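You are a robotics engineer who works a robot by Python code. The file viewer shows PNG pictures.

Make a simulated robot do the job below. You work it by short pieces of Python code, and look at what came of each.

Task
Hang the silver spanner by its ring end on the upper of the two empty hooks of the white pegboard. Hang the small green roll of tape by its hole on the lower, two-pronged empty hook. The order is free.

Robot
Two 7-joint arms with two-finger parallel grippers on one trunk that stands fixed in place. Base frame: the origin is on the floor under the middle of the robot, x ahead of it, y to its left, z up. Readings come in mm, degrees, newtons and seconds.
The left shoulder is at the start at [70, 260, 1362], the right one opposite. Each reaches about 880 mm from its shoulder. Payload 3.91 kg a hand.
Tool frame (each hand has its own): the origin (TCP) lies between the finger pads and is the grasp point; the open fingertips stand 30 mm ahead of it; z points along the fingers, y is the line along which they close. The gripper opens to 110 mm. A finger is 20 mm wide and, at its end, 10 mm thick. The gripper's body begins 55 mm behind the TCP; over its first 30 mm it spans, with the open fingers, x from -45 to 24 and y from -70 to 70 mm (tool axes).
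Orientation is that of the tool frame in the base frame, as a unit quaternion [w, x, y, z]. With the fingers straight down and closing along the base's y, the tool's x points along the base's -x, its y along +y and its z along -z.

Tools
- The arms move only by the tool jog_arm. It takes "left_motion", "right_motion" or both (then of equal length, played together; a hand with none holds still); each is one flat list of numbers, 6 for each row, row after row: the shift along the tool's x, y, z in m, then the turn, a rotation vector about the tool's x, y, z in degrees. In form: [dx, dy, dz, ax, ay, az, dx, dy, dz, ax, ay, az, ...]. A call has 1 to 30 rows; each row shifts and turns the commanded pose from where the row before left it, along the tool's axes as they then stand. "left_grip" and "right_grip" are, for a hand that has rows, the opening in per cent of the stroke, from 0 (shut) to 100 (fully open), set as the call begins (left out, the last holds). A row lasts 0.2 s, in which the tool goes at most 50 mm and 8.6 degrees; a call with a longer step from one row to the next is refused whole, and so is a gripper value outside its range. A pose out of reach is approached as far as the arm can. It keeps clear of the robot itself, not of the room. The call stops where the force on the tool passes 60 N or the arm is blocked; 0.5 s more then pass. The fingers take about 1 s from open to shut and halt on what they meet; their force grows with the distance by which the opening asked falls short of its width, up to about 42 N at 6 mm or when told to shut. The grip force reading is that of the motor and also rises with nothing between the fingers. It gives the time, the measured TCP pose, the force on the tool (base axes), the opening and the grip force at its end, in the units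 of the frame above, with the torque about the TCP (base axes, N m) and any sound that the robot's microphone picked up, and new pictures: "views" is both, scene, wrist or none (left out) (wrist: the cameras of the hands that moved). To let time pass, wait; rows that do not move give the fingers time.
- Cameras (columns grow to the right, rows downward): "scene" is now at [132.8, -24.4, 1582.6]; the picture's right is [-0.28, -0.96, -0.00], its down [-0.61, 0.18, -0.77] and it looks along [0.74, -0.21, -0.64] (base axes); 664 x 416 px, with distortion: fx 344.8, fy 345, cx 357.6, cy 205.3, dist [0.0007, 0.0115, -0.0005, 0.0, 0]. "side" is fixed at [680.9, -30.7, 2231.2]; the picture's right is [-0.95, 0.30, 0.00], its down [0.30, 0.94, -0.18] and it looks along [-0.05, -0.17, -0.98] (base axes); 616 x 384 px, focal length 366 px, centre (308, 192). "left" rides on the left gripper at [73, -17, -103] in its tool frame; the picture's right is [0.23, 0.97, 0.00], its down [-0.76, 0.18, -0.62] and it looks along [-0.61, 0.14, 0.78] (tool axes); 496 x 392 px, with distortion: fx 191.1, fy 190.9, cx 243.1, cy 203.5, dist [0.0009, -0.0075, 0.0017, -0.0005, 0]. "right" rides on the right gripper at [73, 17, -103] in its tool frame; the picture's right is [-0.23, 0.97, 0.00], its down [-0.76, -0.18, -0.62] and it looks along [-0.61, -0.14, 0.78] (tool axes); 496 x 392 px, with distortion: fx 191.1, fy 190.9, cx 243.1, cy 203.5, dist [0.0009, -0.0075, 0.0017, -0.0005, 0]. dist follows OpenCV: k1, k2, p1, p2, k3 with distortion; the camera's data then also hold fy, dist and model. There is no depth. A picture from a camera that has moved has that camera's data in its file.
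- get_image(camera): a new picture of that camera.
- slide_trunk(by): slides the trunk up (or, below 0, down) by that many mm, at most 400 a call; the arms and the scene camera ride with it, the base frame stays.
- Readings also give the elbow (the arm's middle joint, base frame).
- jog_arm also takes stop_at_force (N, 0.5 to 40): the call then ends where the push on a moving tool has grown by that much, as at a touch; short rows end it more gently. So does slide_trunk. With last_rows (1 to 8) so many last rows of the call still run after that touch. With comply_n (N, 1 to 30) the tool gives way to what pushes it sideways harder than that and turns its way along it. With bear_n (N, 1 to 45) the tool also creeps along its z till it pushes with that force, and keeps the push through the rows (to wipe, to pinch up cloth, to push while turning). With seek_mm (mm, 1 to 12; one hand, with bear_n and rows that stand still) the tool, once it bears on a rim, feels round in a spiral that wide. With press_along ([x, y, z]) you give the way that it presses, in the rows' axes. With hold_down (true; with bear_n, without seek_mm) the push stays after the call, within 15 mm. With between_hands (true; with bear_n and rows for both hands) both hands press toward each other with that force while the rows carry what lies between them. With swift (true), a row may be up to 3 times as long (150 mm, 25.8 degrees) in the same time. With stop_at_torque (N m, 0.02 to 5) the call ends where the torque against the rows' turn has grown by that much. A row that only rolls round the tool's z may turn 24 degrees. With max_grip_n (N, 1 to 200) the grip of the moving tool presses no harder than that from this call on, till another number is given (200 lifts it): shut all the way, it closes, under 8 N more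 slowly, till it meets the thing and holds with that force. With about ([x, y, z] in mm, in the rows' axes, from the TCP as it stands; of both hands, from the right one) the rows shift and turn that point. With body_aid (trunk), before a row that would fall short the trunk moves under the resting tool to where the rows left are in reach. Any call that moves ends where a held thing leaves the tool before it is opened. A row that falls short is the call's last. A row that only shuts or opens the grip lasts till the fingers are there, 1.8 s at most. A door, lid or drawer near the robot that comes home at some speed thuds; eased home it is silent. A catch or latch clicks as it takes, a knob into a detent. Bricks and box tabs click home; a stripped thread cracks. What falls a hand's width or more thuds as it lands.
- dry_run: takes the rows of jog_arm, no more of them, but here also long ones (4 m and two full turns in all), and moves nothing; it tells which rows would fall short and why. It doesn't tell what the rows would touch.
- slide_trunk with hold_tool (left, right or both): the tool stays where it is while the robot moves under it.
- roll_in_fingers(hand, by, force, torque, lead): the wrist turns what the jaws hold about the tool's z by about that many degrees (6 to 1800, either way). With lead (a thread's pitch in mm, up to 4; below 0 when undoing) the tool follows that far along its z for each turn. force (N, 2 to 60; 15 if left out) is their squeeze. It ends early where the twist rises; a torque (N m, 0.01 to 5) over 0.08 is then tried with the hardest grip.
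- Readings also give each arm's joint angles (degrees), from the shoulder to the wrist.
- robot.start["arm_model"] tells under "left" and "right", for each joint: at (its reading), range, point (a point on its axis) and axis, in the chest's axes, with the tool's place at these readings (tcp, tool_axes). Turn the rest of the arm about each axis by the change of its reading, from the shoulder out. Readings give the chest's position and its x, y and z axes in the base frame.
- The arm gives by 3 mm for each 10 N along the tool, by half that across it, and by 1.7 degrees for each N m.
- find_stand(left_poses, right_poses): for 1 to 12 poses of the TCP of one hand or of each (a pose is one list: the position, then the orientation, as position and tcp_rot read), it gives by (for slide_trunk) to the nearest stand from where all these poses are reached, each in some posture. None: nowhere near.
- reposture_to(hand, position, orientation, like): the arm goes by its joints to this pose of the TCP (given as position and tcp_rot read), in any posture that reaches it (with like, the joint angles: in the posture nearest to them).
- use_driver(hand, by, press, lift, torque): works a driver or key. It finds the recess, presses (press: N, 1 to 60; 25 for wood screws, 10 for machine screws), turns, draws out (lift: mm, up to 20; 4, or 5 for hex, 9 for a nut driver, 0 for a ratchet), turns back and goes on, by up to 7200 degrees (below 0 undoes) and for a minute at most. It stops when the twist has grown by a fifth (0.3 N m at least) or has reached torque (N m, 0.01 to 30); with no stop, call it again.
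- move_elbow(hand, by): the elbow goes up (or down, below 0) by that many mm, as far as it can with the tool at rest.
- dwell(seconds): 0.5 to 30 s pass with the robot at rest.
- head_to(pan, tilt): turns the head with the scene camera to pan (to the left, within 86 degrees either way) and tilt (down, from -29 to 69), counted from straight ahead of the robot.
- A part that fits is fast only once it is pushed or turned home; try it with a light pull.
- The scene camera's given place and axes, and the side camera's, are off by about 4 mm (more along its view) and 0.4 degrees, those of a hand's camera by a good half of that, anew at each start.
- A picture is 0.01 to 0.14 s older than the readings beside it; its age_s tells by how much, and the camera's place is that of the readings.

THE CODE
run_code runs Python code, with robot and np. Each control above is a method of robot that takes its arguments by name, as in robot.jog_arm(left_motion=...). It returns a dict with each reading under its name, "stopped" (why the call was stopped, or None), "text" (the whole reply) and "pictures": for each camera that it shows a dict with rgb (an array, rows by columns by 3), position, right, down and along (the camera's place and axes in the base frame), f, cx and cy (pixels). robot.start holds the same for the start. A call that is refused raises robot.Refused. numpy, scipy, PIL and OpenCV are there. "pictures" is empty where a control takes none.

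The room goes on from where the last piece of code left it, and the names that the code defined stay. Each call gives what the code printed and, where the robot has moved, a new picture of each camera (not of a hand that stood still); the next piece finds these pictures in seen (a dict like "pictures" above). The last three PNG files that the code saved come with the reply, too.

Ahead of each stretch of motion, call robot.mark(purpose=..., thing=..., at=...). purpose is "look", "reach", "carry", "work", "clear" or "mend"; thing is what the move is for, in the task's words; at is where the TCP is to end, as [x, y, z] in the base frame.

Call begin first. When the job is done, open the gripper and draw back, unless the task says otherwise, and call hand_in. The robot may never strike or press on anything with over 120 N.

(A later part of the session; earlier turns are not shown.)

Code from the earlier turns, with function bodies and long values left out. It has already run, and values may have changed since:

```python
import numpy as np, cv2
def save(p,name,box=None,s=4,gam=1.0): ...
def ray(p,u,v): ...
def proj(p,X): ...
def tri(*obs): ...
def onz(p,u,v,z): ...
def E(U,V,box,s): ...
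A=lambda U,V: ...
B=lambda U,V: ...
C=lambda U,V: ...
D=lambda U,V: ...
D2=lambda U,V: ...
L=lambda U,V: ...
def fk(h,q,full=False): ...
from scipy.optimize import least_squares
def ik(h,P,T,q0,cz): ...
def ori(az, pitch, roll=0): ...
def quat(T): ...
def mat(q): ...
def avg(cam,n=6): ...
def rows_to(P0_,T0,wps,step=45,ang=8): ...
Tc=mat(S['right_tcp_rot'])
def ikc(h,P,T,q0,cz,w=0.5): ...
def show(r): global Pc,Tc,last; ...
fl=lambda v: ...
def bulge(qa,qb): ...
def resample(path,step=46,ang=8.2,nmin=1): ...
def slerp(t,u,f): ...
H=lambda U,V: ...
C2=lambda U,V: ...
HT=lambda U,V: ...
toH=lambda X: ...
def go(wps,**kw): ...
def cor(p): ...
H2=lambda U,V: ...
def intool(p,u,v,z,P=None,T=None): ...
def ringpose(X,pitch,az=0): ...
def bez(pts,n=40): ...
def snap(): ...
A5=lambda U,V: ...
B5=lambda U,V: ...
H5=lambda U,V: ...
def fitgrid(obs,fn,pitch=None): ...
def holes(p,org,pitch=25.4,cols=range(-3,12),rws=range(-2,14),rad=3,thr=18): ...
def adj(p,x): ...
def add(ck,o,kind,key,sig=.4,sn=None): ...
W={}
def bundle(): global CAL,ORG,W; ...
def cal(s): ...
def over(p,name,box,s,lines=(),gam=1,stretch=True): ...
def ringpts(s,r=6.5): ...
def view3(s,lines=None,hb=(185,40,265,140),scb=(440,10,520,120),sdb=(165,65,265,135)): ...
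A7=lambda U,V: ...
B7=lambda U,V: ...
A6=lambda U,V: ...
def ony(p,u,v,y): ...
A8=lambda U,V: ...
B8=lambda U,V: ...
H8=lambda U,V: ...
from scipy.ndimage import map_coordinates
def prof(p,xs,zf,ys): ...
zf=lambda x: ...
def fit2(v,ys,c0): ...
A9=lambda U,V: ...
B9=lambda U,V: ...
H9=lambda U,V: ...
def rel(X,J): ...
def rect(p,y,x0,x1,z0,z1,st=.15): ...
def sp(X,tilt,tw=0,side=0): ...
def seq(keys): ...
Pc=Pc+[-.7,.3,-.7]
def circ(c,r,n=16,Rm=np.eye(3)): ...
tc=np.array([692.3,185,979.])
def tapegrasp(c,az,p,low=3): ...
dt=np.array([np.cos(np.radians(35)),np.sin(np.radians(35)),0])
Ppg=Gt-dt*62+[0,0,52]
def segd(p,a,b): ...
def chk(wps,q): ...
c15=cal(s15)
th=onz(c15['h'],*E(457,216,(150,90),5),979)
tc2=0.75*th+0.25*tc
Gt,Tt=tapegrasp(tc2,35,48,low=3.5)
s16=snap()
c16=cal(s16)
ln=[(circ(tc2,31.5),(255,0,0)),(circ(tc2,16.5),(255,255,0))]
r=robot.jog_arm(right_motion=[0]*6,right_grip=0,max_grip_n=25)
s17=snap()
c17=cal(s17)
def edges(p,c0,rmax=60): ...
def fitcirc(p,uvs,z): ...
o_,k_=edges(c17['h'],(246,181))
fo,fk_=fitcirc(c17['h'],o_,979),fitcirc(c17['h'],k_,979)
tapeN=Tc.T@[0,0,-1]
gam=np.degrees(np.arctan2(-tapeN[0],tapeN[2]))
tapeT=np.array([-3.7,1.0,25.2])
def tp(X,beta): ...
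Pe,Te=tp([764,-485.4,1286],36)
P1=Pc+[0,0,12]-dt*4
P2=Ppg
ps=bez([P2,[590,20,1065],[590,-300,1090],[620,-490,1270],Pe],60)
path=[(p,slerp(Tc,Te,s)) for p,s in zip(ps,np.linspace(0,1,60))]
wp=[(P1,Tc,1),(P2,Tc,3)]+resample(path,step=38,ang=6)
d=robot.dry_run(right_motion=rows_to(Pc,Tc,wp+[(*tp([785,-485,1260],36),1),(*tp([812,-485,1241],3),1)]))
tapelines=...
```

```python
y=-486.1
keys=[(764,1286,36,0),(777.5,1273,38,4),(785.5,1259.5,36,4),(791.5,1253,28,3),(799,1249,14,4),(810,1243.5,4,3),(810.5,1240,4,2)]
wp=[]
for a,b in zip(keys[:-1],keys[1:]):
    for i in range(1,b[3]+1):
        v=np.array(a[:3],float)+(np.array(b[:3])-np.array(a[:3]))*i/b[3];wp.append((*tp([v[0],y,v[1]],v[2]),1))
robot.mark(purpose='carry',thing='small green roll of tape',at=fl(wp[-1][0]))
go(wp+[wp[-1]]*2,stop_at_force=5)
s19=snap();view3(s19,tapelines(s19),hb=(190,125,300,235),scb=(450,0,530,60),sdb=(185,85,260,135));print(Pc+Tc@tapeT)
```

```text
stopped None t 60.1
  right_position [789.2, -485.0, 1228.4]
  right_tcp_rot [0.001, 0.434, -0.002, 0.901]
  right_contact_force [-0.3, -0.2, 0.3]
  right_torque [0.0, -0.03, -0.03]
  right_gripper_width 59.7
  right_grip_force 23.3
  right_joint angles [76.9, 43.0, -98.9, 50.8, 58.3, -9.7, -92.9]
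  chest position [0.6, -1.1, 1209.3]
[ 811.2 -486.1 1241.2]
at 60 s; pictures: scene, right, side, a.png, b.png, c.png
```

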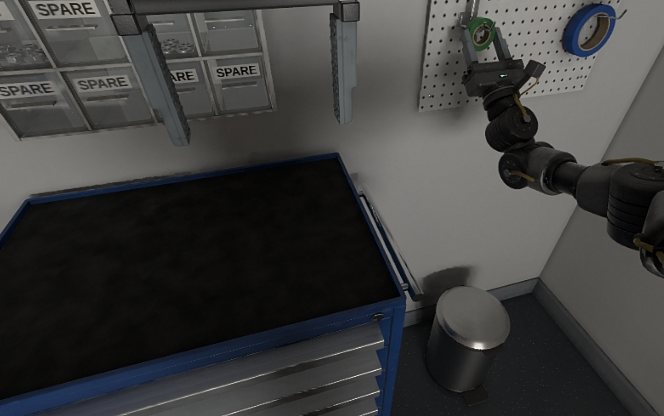

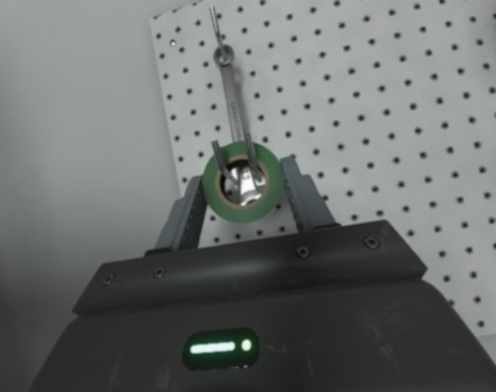

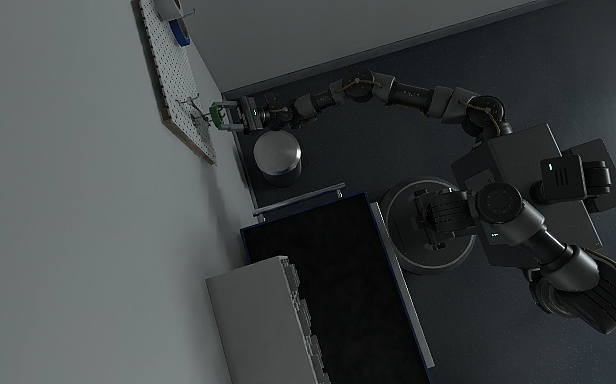

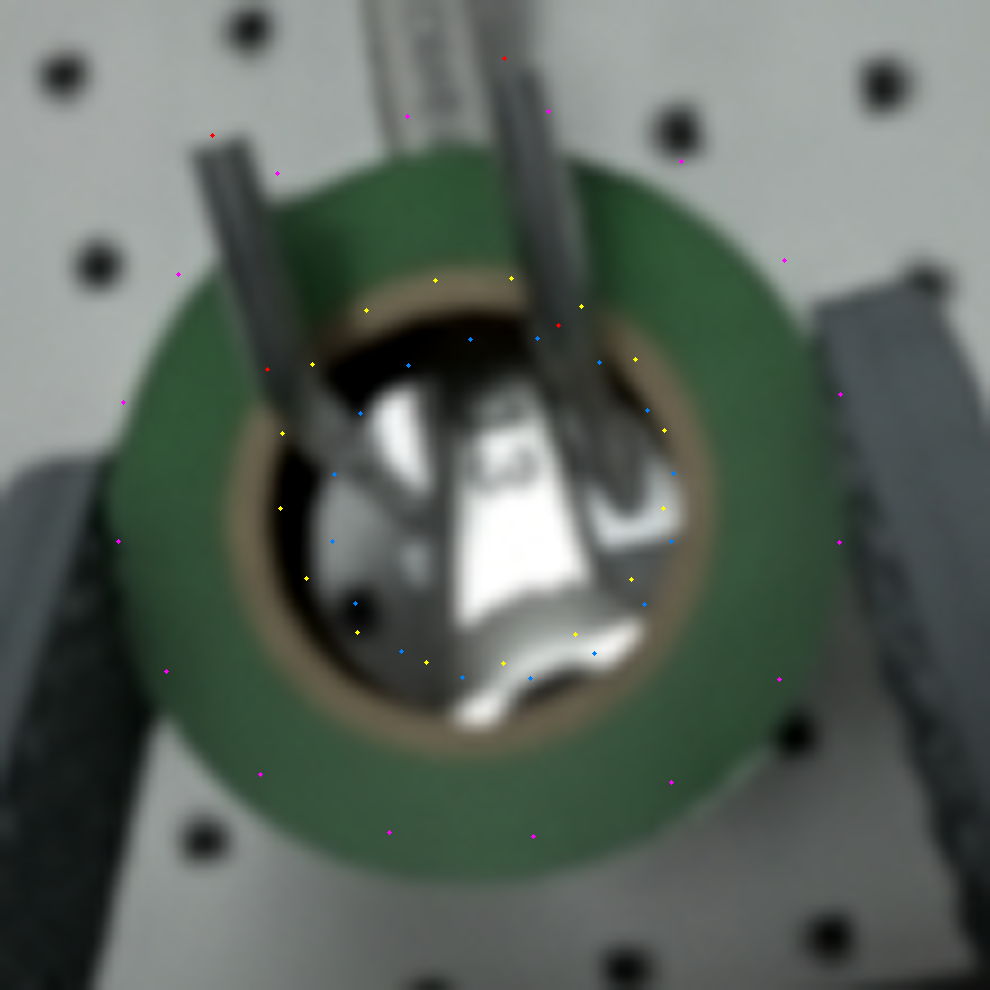

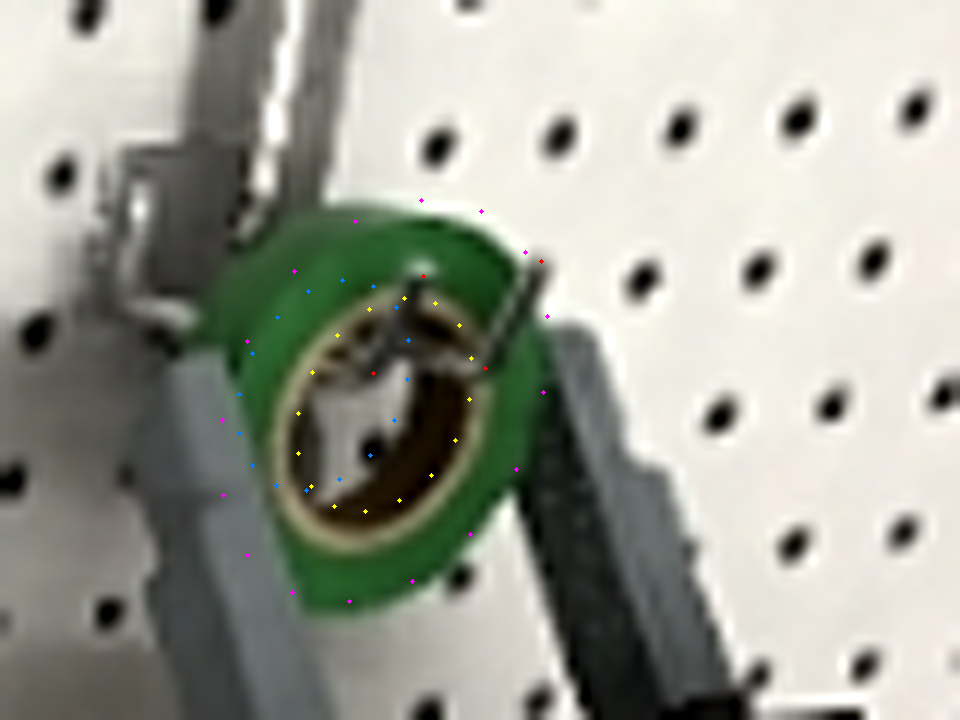

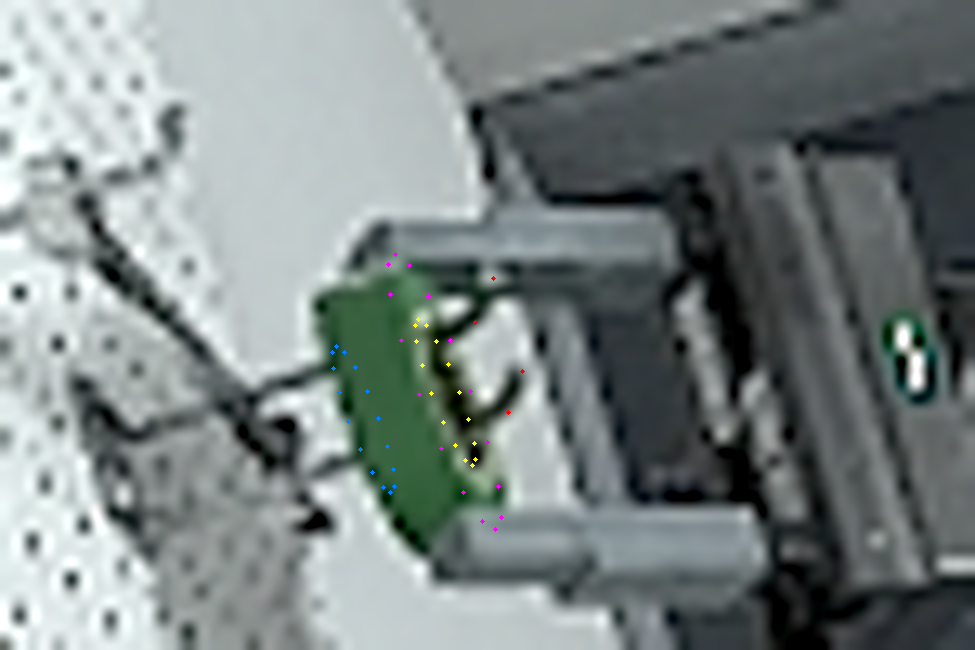

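```python
robot.mark(purpose='carry',thing='small green roll of tape',at=fl(Pc-[0,0,1.5]))
go([(Pc-[0,0,1.5],Tc,1)],stop_at_force=3)
Pe=Pc+[-150,0,-85]
robot.mark(purpose='clear',thing='small green roll of tape',at=fl(Pe))
r=robot.jog_arm(right_motion=[0]*6,right_grip=90);show(r)
go([(Pc-Tc[:,2]*50,Tc,2),(Pe,ori(0,-15),4)])
s20=snap();view3(s20,[],hb=(170,0,310,140),scb=(440,0,530,60),sdb=(165,75,260,135))
```

```text
stopped None t 60.6
  right_position [789.3, -484.9, 1228.4]
  right_tcp_rot [0.001, 0.434, -0.002, 0.901]
  right_contact_force [-0.6, -1.2, 1.5]
  right_torque [-0.01, -0.07, -0.05]
  right_gripper_width 59.7
  right_grip_force 23.2
  right_joint angles [76.8, 42.8, -98.8, 50.6, 58.4, -9.6, -92.8]
  chest position [0.3, -1.2, 1209.3]
stopped None t 61.3
  right_position [786.4, -483.5, 1226.6]
  right_tcp_rot [0.001, 0.434, -0.003, 0.901]
  right_contact_force [-0.5, -0.9, 0.4]
  right_torque [0.01, 0.0, 0.01]
  right_gripper_width 98.9
  right_grip_force 0.0
  right_joint angles [76.7, 42.8, -98.8, 50.8, 58.6, -9.8, -93.0]
  chest position [0.3, -1.1, 1209.3]
stopped None t 63.0
  right_position [640.8, -487.2, 1144.0]
  right_tcp_rot [-0.002, 0.61, 0.003, 0.793]
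  right_contact_force [-0.2, 0.8, -0.3]
  right_torque [-0.01, 0.0, 0.01]
  right_gripper_width 98.9
  right_grip_force 0.0
  right_joint angles [79.2, 72.6, -108.0, 104.5, 48.7, -25.4, -109.1]
  chest position [-0.2, -0.8, 1211.0]
at 63 s; pictures: scene, right, side, a.png, b.png, c.png
```

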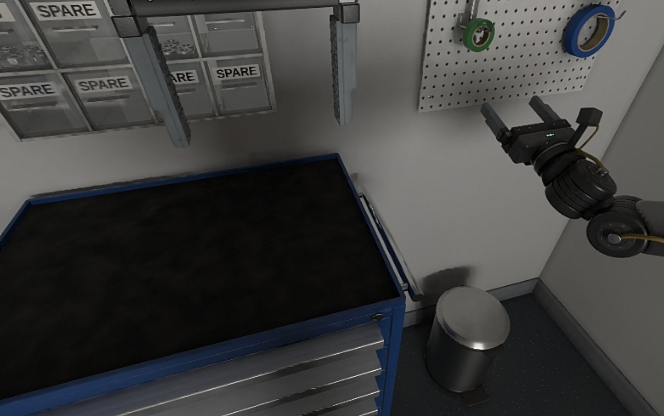

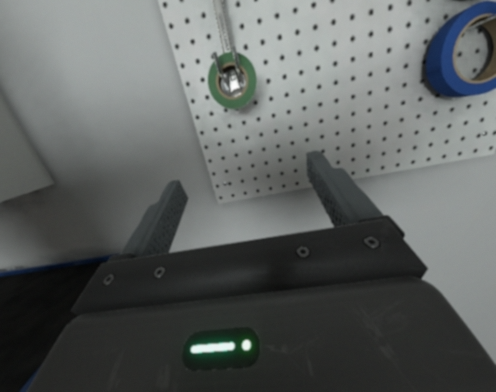

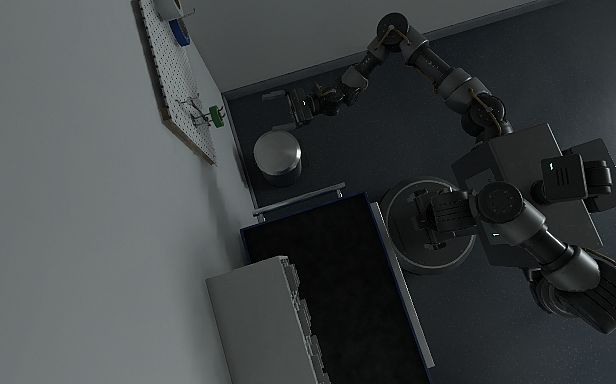

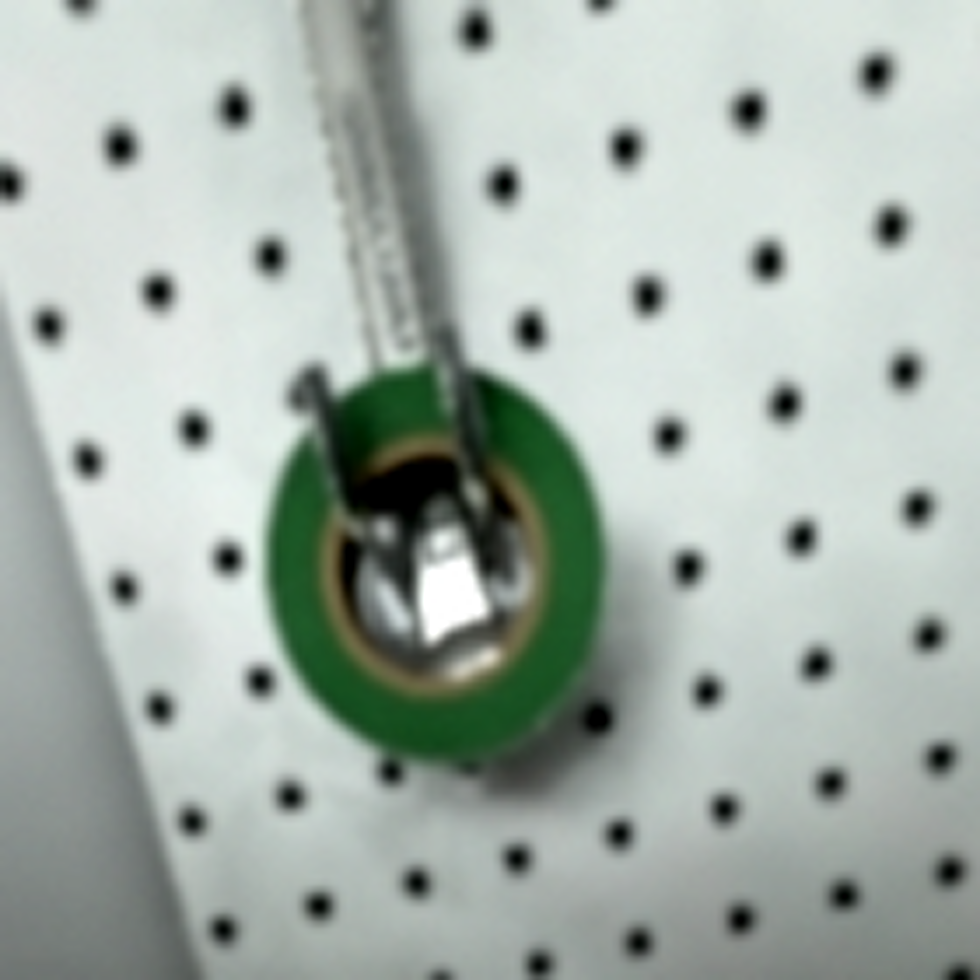

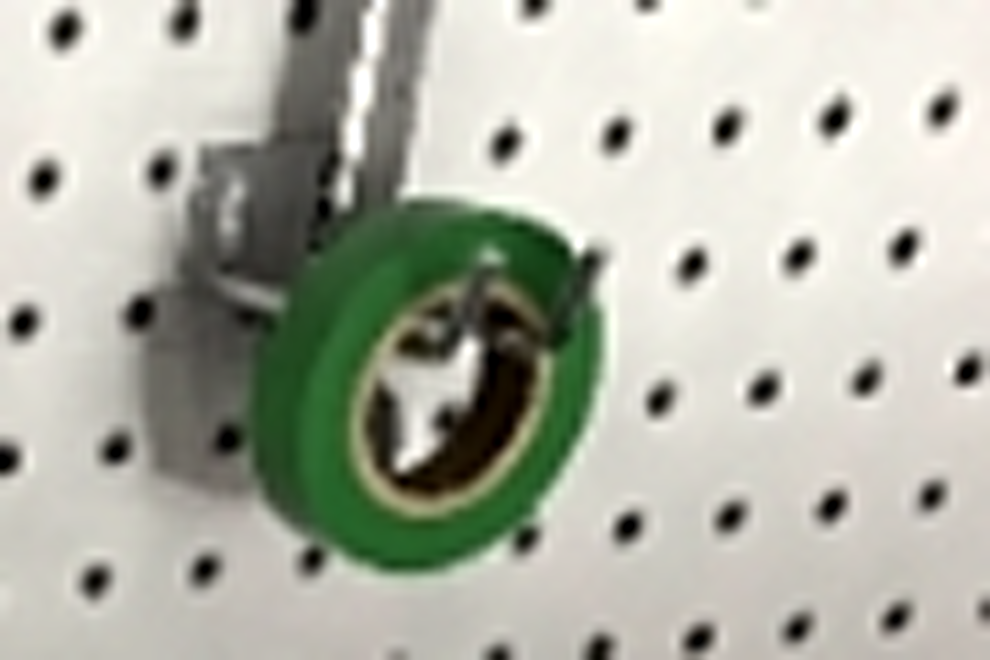

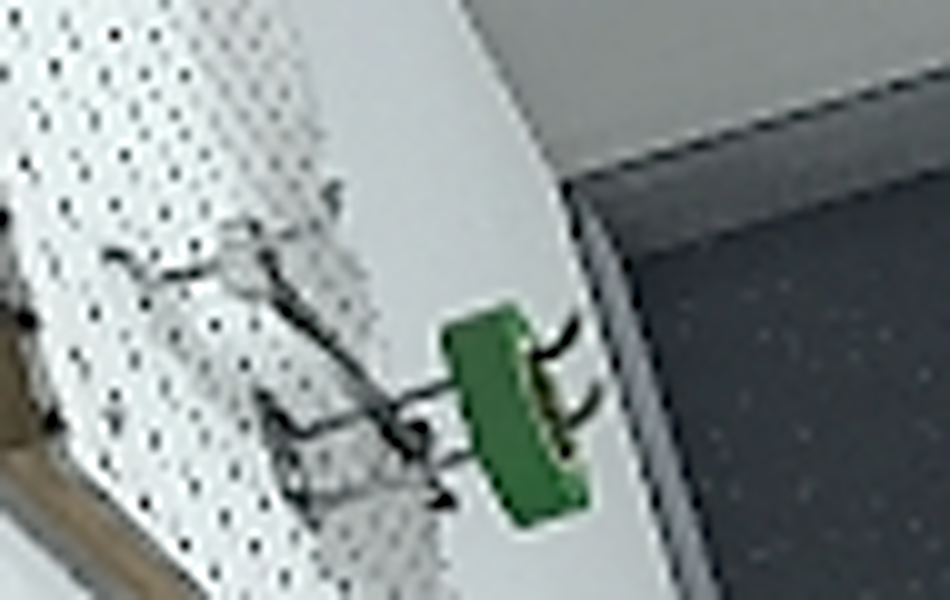

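Request:
hand_in()

```text
Handed in.
```

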